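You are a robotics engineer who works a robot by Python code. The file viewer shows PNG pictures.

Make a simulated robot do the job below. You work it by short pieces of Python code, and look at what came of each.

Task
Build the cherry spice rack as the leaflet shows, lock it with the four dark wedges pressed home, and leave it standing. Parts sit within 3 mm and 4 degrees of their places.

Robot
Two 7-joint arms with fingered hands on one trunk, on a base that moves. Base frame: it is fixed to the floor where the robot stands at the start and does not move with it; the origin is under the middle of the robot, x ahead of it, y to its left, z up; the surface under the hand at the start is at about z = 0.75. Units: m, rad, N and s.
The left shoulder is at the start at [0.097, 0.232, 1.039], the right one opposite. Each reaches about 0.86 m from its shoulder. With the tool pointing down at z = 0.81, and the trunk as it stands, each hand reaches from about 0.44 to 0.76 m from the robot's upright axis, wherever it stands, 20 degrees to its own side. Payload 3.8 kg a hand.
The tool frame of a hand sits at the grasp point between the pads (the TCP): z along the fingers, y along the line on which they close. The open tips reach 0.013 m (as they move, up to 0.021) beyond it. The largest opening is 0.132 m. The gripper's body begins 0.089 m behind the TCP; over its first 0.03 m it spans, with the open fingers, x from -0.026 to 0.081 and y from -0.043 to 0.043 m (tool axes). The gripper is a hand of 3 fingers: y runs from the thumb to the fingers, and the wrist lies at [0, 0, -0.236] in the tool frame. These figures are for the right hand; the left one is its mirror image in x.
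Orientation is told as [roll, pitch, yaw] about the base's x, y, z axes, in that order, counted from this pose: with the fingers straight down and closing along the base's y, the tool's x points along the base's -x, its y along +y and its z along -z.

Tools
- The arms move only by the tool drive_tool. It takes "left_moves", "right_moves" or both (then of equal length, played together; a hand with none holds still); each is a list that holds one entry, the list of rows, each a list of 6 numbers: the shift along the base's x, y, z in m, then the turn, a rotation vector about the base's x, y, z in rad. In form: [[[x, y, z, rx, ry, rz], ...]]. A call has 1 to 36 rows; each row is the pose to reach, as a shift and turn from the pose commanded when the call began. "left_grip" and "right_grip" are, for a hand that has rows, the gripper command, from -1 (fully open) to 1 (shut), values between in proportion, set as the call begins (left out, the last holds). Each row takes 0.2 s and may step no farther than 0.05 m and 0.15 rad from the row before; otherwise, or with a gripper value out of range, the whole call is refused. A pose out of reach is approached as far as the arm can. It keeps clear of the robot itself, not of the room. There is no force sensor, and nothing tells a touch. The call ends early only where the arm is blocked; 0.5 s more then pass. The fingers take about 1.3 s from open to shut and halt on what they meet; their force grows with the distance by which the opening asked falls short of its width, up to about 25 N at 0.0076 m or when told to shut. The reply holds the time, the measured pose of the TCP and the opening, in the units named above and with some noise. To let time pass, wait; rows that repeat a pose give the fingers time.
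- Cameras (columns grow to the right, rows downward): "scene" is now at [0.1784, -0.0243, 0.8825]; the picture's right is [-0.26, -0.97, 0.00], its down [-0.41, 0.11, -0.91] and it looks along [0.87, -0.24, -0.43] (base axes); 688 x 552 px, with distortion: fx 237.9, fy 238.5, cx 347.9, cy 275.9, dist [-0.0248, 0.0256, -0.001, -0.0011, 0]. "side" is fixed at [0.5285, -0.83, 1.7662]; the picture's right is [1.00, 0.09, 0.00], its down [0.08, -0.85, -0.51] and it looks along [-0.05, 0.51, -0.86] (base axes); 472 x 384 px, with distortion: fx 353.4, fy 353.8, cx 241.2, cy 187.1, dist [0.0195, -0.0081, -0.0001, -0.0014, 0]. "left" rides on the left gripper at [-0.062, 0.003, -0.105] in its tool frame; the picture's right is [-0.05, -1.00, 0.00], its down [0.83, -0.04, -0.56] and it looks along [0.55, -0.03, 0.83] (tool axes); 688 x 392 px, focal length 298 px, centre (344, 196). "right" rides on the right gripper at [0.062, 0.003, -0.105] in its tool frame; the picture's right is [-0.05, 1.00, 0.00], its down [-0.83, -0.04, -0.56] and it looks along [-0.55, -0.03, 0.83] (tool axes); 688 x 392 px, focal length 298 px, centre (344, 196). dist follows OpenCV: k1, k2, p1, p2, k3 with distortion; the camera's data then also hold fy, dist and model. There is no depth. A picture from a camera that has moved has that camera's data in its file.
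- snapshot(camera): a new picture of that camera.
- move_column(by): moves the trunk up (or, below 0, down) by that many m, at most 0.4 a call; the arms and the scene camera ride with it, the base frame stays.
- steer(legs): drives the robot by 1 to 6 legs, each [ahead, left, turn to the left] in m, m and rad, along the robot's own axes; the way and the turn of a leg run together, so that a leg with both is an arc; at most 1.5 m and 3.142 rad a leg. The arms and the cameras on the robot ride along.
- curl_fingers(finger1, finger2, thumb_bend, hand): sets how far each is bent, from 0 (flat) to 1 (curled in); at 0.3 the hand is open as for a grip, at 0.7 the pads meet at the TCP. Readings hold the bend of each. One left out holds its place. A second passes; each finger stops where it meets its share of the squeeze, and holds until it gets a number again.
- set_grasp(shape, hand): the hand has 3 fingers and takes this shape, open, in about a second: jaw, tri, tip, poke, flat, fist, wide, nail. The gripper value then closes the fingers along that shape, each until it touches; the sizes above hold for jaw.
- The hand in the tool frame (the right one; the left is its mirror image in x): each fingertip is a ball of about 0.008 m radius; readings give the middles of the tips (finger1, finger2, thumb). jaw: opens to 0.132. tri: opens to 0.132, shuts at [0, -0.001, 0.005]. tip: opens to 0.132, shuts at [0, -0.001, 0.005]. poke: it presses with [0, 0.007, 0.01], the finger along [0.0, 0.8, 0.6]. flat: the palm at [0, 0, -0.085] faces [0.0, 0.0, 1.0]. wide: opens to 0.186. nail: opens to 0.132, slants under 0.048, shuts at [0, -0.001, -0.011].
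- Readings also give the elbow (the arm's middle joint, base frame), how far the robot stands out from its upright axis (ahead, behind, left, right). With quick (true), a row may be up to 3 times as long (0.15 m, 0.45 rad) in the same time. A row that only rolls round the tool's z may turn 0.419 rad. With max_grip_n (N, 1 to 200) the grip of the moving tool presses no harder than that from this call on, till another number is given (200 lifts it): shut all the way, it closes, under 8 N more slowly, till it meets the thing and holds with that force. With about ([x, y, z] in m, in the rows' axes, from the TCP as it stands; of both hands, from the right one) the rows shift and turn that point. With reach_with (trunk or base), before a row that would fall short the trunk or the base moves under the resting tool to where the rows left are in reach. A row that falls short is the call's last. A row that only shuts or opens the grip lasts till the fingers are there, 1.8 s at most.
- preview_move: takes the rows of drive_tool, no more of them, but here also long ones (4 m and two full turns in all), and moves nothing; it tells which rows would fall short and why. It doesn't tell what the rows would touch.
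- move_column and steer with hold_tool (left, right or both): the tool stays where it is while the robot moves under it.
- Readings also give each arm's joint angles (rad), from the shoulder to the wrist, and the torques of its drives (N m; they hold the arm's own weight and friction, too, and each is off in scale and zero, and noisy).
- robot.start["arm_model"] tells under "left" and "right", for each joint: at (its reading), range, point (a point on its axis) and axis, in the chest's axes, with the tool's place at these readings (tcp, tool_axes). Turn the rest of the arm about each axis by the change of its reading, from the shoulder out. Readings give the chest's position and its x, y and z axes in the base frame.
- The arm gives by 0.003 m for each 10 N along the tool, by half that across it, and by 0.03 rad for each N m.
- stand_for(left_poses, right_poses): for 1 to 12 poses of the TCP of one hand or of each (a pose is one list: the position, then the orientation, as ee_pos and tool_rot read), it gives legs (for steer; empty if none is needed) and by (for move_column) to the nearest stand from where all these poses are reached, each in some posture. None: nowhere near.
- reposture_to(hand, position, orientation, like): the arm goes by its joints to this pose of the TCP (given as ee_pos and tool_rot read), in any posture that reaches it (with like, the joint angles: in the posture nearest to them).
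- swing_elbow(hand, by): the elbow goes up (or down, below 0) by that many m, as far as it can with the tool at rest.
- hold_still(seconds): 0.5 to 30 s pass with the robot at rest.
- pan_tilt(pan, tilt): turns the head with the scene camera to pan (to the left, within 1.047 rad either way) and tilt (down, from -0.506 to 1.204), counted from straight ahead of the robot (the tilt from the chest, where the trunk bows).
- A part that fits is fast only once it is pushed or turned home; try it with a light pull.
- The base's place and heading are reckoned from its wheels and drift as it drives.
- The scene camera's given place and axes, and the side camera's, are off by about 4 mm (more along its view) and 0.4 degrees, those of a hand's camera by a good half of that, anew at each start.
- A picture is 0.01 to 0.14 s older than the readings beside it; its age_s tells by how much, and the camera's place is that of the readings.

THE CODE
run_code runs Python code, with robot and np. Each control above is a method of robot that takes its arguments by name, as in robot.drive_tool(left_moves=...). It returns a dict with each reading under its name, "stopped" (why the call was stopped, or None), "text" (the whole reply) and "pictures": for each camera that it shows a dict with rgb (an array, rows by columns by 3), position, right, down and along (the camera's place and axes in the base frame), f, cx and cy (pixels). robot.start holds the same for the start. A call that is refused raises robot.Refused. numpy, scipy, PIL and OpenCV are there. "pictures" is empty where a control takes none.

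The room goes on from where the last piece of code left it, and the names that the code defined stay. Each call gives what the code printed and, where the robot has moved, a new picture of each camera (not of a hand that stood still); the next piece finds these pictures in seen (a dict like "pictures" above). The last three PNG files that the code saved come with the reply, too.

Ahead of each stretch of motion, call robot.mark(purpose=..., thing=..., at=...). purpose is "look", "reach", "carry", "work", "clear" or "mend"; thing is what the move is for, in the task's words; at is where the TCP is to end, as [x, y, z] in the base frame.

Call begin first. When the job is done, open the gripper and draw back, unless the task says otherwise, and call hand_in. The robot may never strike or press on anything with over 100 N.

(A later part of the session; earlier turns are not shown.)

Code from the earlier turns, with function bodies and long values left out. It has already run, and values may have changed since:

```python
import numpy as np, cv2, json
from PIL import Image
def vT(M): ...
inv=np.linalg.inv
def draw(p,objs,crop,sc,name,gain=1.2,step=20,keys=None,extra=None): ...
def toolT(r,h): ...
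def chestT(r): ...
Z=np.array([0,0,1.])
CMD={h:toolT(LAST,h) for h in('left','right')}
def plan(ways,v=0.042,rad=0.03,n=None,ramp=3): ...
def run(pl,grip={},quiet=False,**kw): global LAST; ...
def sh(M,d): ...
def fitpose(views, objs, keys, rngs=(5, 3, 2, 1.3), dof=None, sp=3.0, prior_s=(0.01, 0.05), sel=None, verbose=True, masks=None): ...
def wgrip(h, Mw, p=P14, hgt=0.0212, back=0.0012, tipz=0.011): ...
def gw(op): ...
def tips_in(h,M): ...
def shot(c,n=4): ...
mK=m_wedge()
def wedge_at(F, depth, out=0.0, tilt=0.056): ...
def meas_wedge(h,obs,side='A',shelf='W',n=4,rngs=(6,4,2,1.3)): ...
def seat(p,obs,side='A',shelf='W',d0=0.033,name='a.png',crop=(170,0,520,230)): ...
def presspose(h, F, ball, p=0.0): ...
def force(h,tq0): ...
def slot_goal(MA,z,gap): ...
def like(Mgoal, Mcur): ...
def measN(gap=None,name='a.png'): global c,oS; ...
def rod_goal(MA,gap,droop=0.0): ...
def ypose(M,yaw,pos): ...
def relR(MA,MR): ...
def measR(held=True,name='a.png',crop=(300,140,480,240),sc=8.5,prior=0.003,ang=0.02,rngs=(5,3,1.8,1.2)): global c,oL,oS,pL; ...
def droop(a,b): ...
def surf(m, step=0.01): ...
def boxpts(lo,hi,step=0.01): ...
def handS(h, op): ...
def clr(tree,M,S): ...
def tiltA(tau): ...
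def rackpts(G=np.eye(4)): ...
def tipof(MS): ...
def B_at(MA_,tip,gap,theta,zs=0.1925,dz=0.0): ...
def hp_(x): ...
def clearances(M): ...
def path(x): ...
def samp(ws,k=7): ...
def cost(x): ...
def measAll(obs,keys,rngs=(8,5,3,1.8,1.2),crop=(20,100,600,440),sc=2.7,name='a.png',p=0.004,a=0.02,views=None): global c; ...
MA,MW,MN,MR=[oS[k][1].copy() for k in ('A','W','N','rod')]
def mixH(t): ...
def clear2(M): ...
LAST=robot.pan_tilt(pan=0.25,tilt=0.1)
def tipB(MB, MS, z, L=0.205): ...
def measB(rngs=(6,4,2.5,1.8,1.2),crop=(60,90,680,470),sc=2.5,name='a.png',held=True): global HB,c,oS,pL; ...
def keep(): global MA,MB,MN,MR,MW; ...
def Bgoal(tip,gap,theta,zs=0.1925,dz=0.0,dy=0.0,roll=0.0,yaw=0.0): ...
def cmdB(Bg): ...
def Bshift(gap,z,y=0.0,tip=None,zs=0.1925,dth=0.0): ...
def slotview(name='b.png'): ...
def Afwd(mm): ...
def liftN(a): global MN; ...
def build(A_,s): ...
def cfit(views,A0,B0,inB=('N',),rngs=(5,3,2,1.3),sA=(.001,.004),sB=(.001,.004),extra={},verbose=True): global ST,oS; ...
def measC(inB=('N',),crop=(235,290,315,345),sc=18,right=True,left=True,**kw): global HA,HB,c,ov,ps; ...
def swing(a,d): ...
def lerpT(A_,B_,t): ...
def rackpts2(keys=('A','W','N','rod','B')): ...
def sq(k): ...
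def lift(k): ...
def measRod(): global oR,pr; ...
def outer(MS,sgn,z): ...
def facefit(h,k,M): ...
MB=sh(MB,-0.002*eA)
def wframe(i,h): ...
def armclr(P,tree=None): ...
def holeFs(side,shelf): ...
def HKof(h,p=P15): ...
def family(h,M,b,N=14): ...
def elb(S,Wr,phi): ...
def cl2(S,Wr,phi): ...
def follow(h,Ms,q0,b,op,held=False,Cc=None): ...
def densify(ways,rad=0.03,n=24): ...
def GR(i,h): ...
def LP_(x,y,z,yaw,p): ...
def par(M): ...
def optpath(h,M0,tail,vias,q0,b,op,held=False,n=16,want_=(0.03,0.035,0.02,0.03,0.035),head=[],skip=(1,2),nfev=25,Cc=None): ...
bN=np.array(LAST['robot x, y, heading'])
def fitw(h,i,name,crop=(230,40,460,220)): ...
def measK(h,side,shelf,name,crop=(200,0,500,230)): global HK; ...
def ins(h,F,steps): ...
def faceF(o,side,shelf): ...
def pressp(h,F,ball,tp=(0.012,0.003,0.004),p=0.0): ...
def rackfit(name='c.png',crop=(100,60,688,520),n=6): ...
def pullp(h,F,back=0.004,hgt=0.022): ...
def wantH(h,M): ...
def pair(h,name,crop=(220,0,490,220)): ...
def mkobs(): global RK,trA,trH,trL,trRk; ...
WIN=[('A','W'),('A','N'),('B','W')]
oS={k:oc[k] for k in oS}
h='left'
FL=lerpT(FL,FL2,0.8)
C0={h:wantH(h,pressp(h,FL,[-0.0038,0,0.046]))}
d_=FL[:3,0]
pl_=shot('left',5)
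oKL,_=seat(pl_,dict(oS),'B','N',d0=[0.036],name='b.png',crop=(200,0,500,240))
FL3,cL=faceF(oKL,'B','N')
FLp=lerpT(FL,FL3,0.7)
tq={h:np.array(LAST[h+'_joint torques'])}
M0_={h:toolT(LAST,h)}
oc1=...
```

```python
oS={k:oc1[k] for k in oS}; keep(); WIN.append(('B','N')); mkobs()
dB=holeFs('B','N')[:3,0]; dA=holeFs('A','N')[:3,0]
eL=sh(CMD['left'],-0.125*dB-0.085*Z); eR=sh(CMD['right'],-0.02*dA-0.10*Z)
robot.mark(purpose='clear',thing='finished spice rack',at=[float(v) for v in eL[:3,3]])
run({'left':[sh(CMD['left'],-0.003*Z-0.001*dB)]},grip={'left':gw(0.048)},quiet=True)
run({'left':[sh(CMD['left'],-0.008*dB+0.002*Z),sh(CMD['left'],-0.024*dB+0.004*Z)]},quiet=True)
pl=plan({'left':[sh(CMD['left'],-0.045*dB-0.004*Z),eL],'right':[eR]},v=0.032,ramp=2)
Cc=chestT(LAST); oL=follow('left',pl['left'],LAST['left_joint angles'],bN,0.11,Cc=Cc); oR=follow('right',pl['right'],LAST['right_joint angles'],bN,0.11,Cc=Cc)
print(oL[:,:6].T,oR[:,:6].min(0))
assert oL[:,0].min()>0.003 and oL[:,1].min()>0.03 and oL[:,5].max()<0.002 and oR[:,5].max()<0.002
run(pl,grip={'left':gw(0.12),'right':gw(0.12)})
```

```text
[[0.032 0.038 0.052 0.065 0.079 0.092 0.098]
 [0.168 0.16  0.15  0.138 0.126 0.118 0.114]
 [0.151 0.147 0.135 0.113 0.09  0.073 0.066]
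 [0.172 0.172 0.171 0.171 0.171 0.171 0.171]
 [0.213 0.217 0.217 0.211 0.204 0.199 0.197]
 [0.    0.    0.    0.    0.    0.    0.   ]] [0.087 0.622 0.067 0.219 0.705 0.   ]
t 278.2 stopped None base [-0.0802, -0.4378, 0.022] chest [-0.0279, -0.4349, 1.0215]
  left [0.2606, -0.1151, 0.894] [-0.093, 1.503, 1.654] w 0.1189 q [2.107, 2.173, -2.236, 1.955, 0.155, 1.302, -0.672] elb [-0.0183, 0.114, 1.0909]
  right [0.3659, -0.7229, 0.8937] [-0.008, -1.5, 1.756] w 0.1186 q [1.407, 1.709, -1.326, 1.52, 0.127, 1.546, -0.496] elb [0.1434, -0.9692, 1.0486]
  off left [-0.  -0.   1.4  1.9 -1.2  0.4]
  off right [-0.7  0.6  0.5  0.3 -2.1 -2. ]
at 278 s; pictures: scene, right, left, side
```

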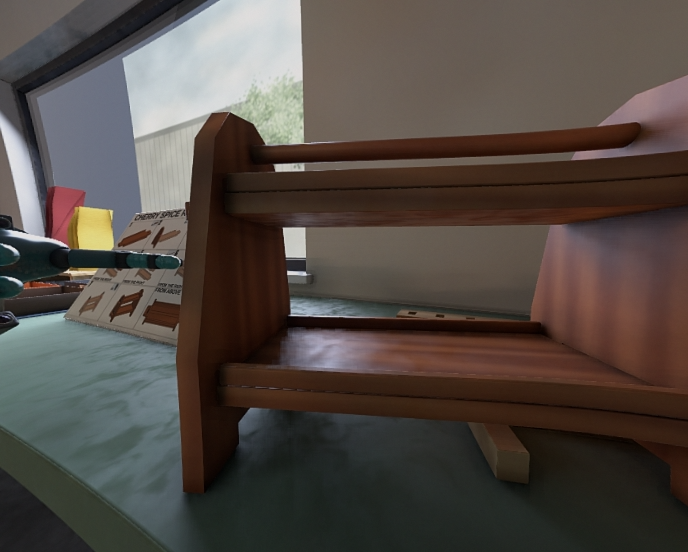

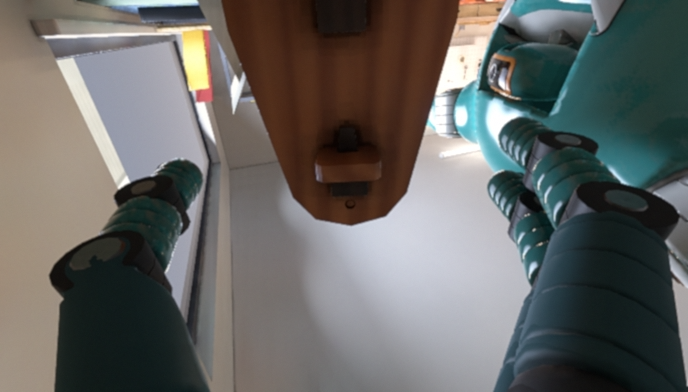

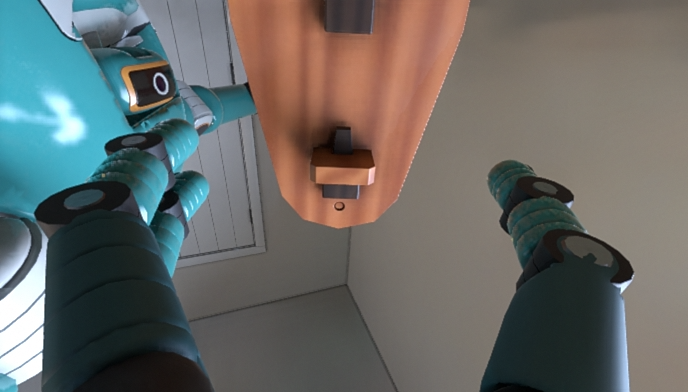

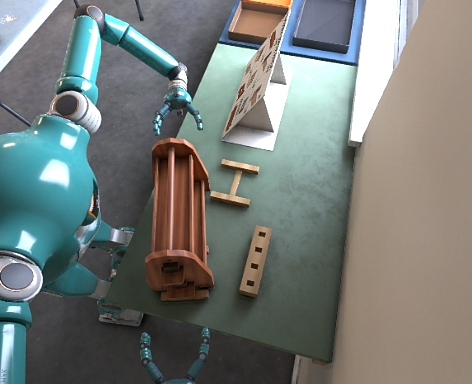

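```python
measC(inB=('N','W','rod'),right=False,left=False,sA=(0.003,0.02),sB=(0.003,0.02),crop=(150,90,688,510),sc=2.2); keep()
print('B in A',(vT(inv(MA)@like(MB,MA))*1000).round(1))
ims=[]
for h,sd in (('right','A'),('left','B')):
    p=shot(h,8); ob=fitpose([p],dict(oS),[(sd,'N','W')],rngs=(6,4,2,1.5),dof=[[.004,.004,.004,.01,.02,.01]])
    for sf in ('W','N'):
        F=faceF(ob,sd,sf)[0]; ob['K'+sf]=(mK,wedge_at(F,0.036,tilt=0))
    ob=fitpose([p],ob,['KW','KN'],rngs=(4,2,1.5),dof=[[.0005,.002,.01,.03,.005,.005]]*2)
    for sf in ('W','N'): print(sd,sf,'head above tenon',((inv(faceF(ob,sd,sf)[0])@ob['K'+sf][1])[:3,3]*1000).round(1))
    ims.append(draw(p,ob,(270,0,430,240),4,None,gain=2.5 if h=='right' else 1.3))
Image.fromarray(np.hstack(ims)).save('b.png')
s0=robot.start['pictures']['side']['rgb']; s1=shot('side',6)['rgb']
Image.fromarray(np.hstack([cv2.resize(np.ascontiguousarray(np.clip(s,0,255).astype(np.uint8)[:,100:400]),None,fx=2.4,fy=2.4,interpolation=cv2.INTER_CUBIC) for s in (s0,s1)])).save('c.png')
```

```text
fit 0:A n127 0.18 | 0:W n714 0.57 | 0:N n744 0.23 | 0:rod n265 0.32 | 0:B n340 0.27 | 1:A n103 0.21 | 1:W n141 0.33 | 1:N n164 0.44 | 1:rod n73 0.46 | 1:B n68 0.16
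 dA,dB [-0.1 -0.1  0.2  3.1 -0.5  0.4  0.3 -0.1  0.  -0.6 -0.3 -0.9] cams [ 0.1 -0.2 -0.2  0.   0.4  0.1 -0.1  0.3  0.2 -0.  -0.5 -0.1]
at B: N [-54.7   0.   -0.2   3.    5.2   0.5] W [-53.7  -0.   -0.3   3.    5.7  -0.8] rod [-13.4   0.   -0.    0.    6.1   1. ]
{'Wp': np.float64(1.3), 'Wy': np.float64(0.7), 'Wx': np.float64(0.2), 'Np': np.float64(0.7), 'Ny': np.float64(2.0), 'Nx': np.float64(0.6), 'Rp': np.float64(1.6), 'Ry': np.float64(2.5), 'Rx': np.float64(0.0), 'Wz': np.float64(-0.1), 'Nz': np.float64(-0.3)}
A [ 0.339 -0.572  0.751] [-0.001  0.     1.   ] B [ 0.286 -0.26   0.75 ] [-0.003 -0.005  1.   ]
B in A [-316.7   -0.    -0.5    3.     4.4    1.5]
 fit 0:A n195 0.08 | 0:N n72 0.28  dx [-1.2  0.1 -0.  -1.7 -6.3  3.2]
 fit 0:KW n16 0.22 | 0:KN n40 0.39  dx [-0.  -0.1 -0.4  0.8 -0.   0.   0.   0.1 -0.4 -0.6  0.  -0. ]
A W head above tenon [-0.  -0.1  0.1]
A N head above tenon [0.  0.1 0.1]
 fit 0:B n202 0.11 | 0:N n90 0.27  dx [ 0.1 -0.6 -0.1  4.2  0.9 -2.4]
 fit 0:KW n32 0.20 | 0:KN n51 0.44  dx [ 0.  -0.8  0.2  2.1  0.   0.   0.  -0.5 -0.1 10.8  0.3  0. ]
B W head above tenon [ 0.  -0.8  0.7]
B N head above tenon [ 0.  -0.5  0.4]
at 278 s; pictures: a.png, b.png, c.png
```

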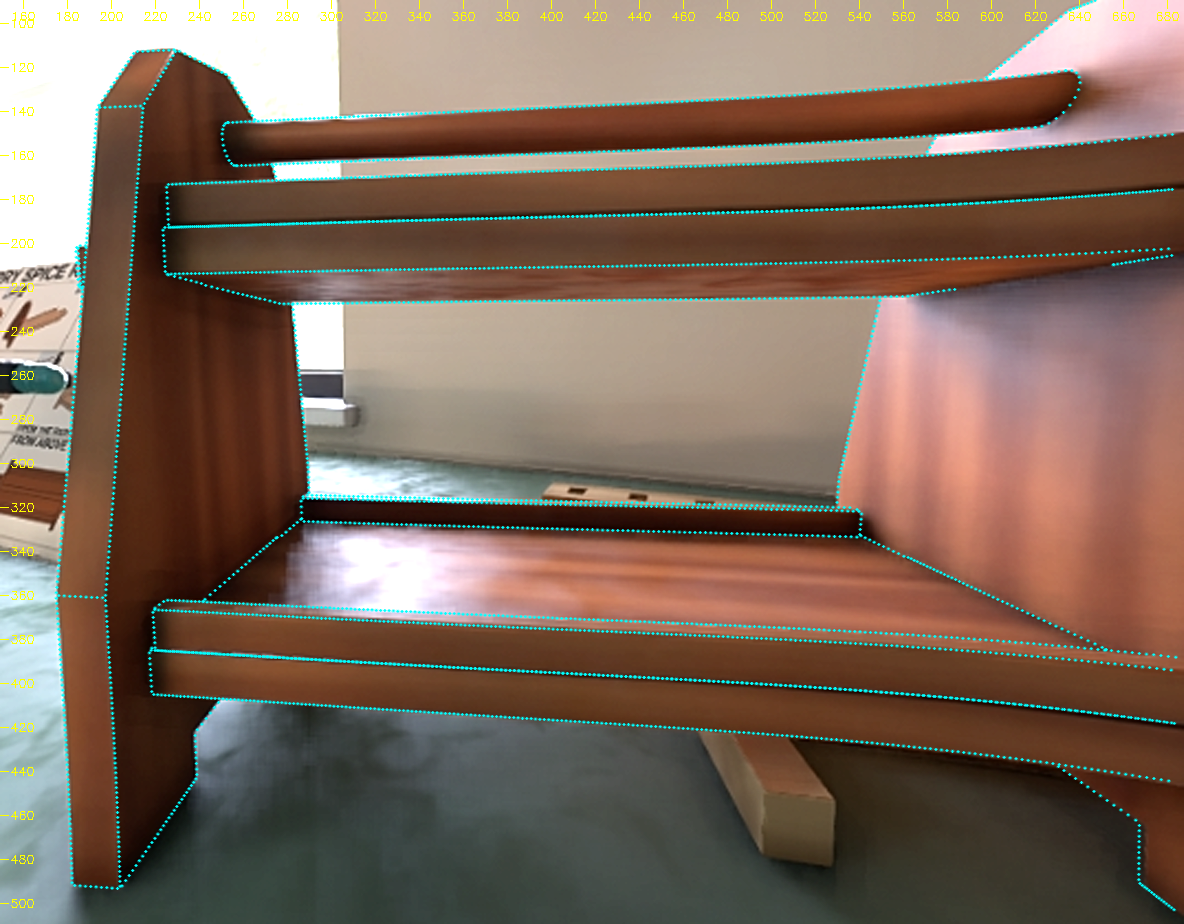

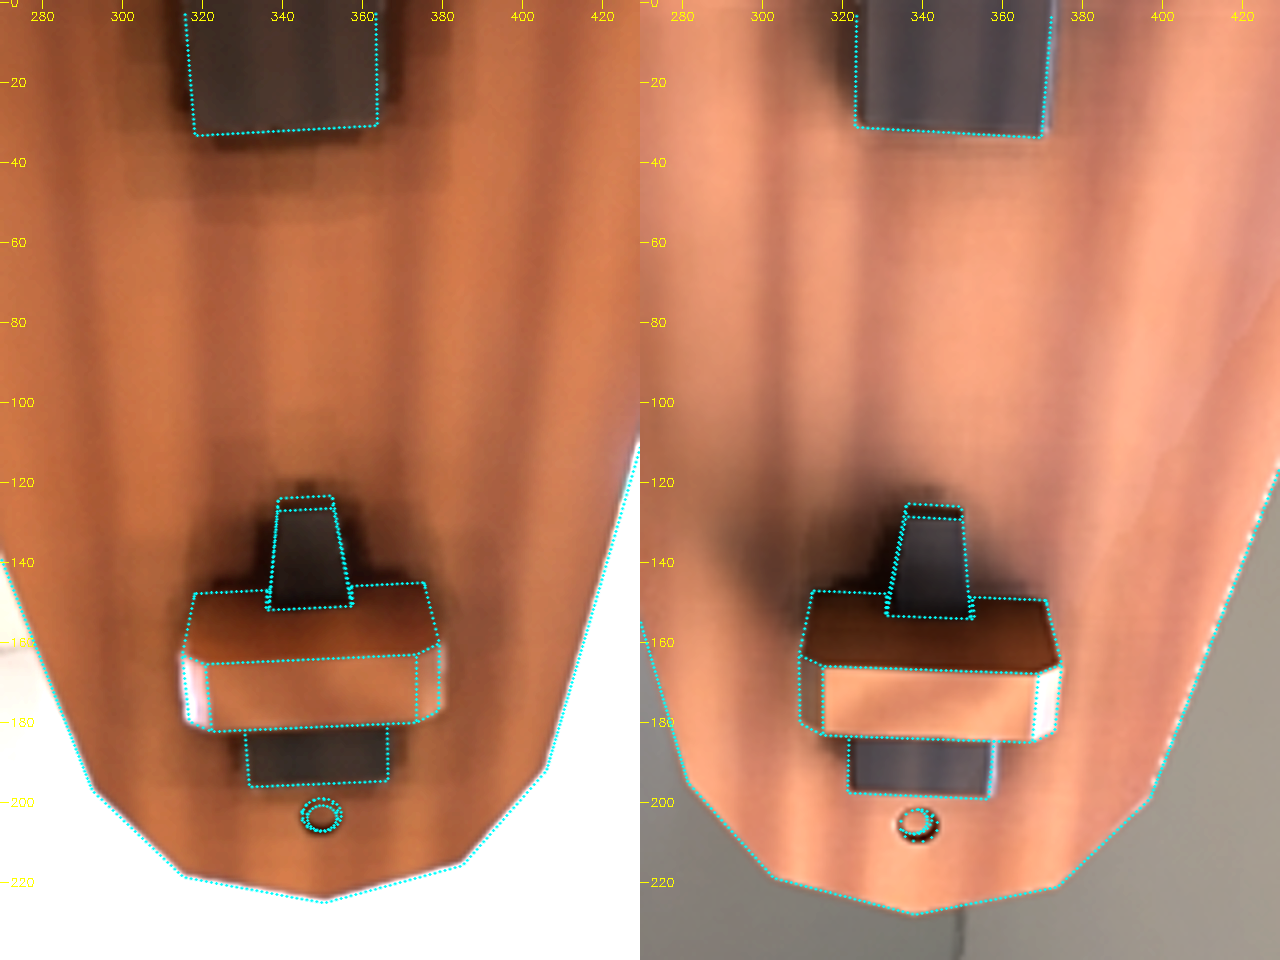

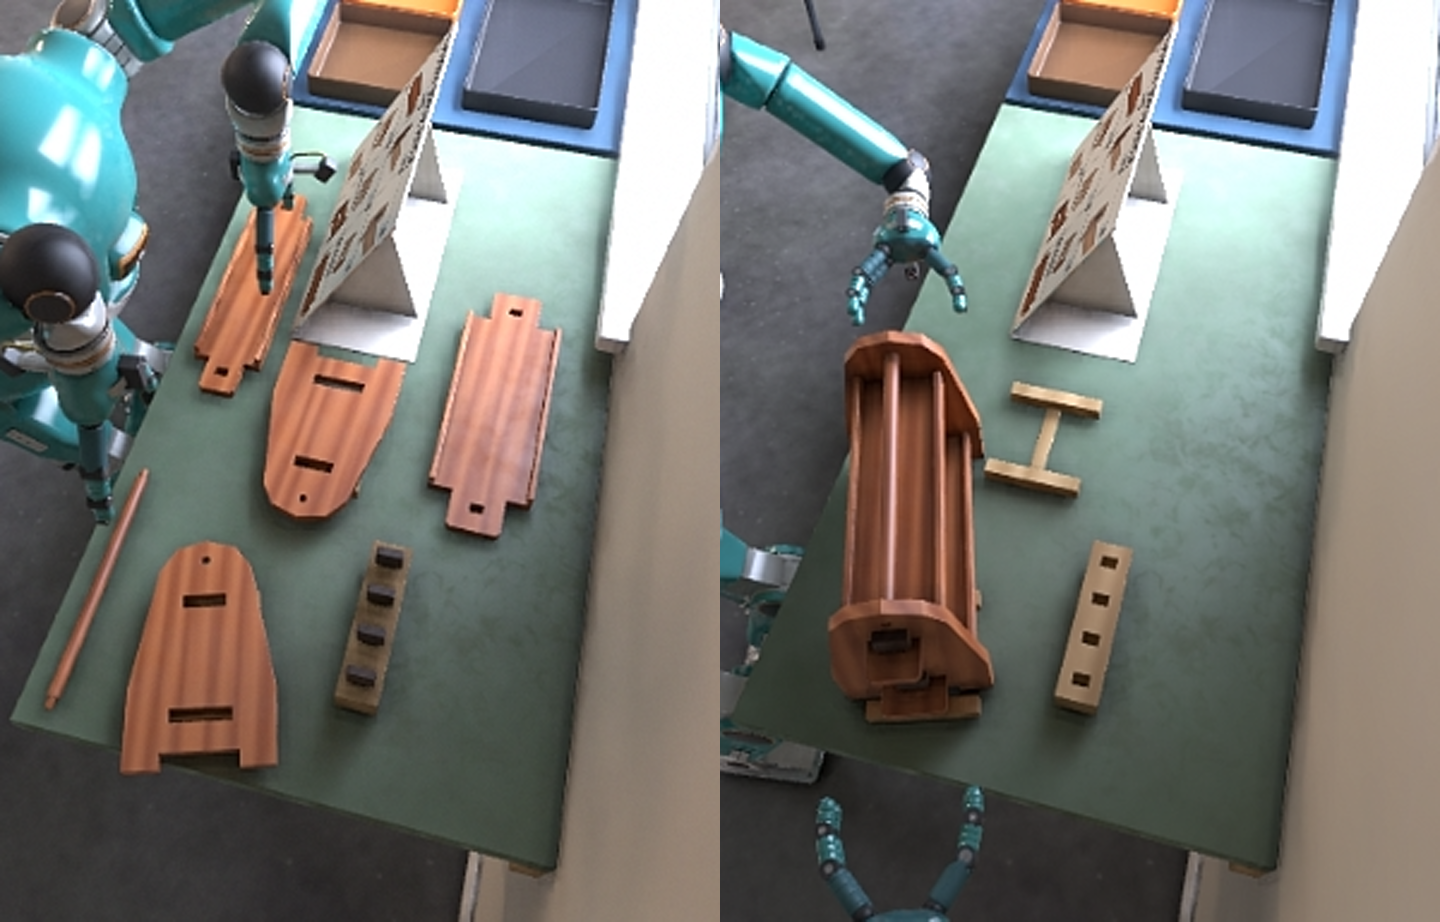

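Request:
hand_in()

```text
Handed in.
```

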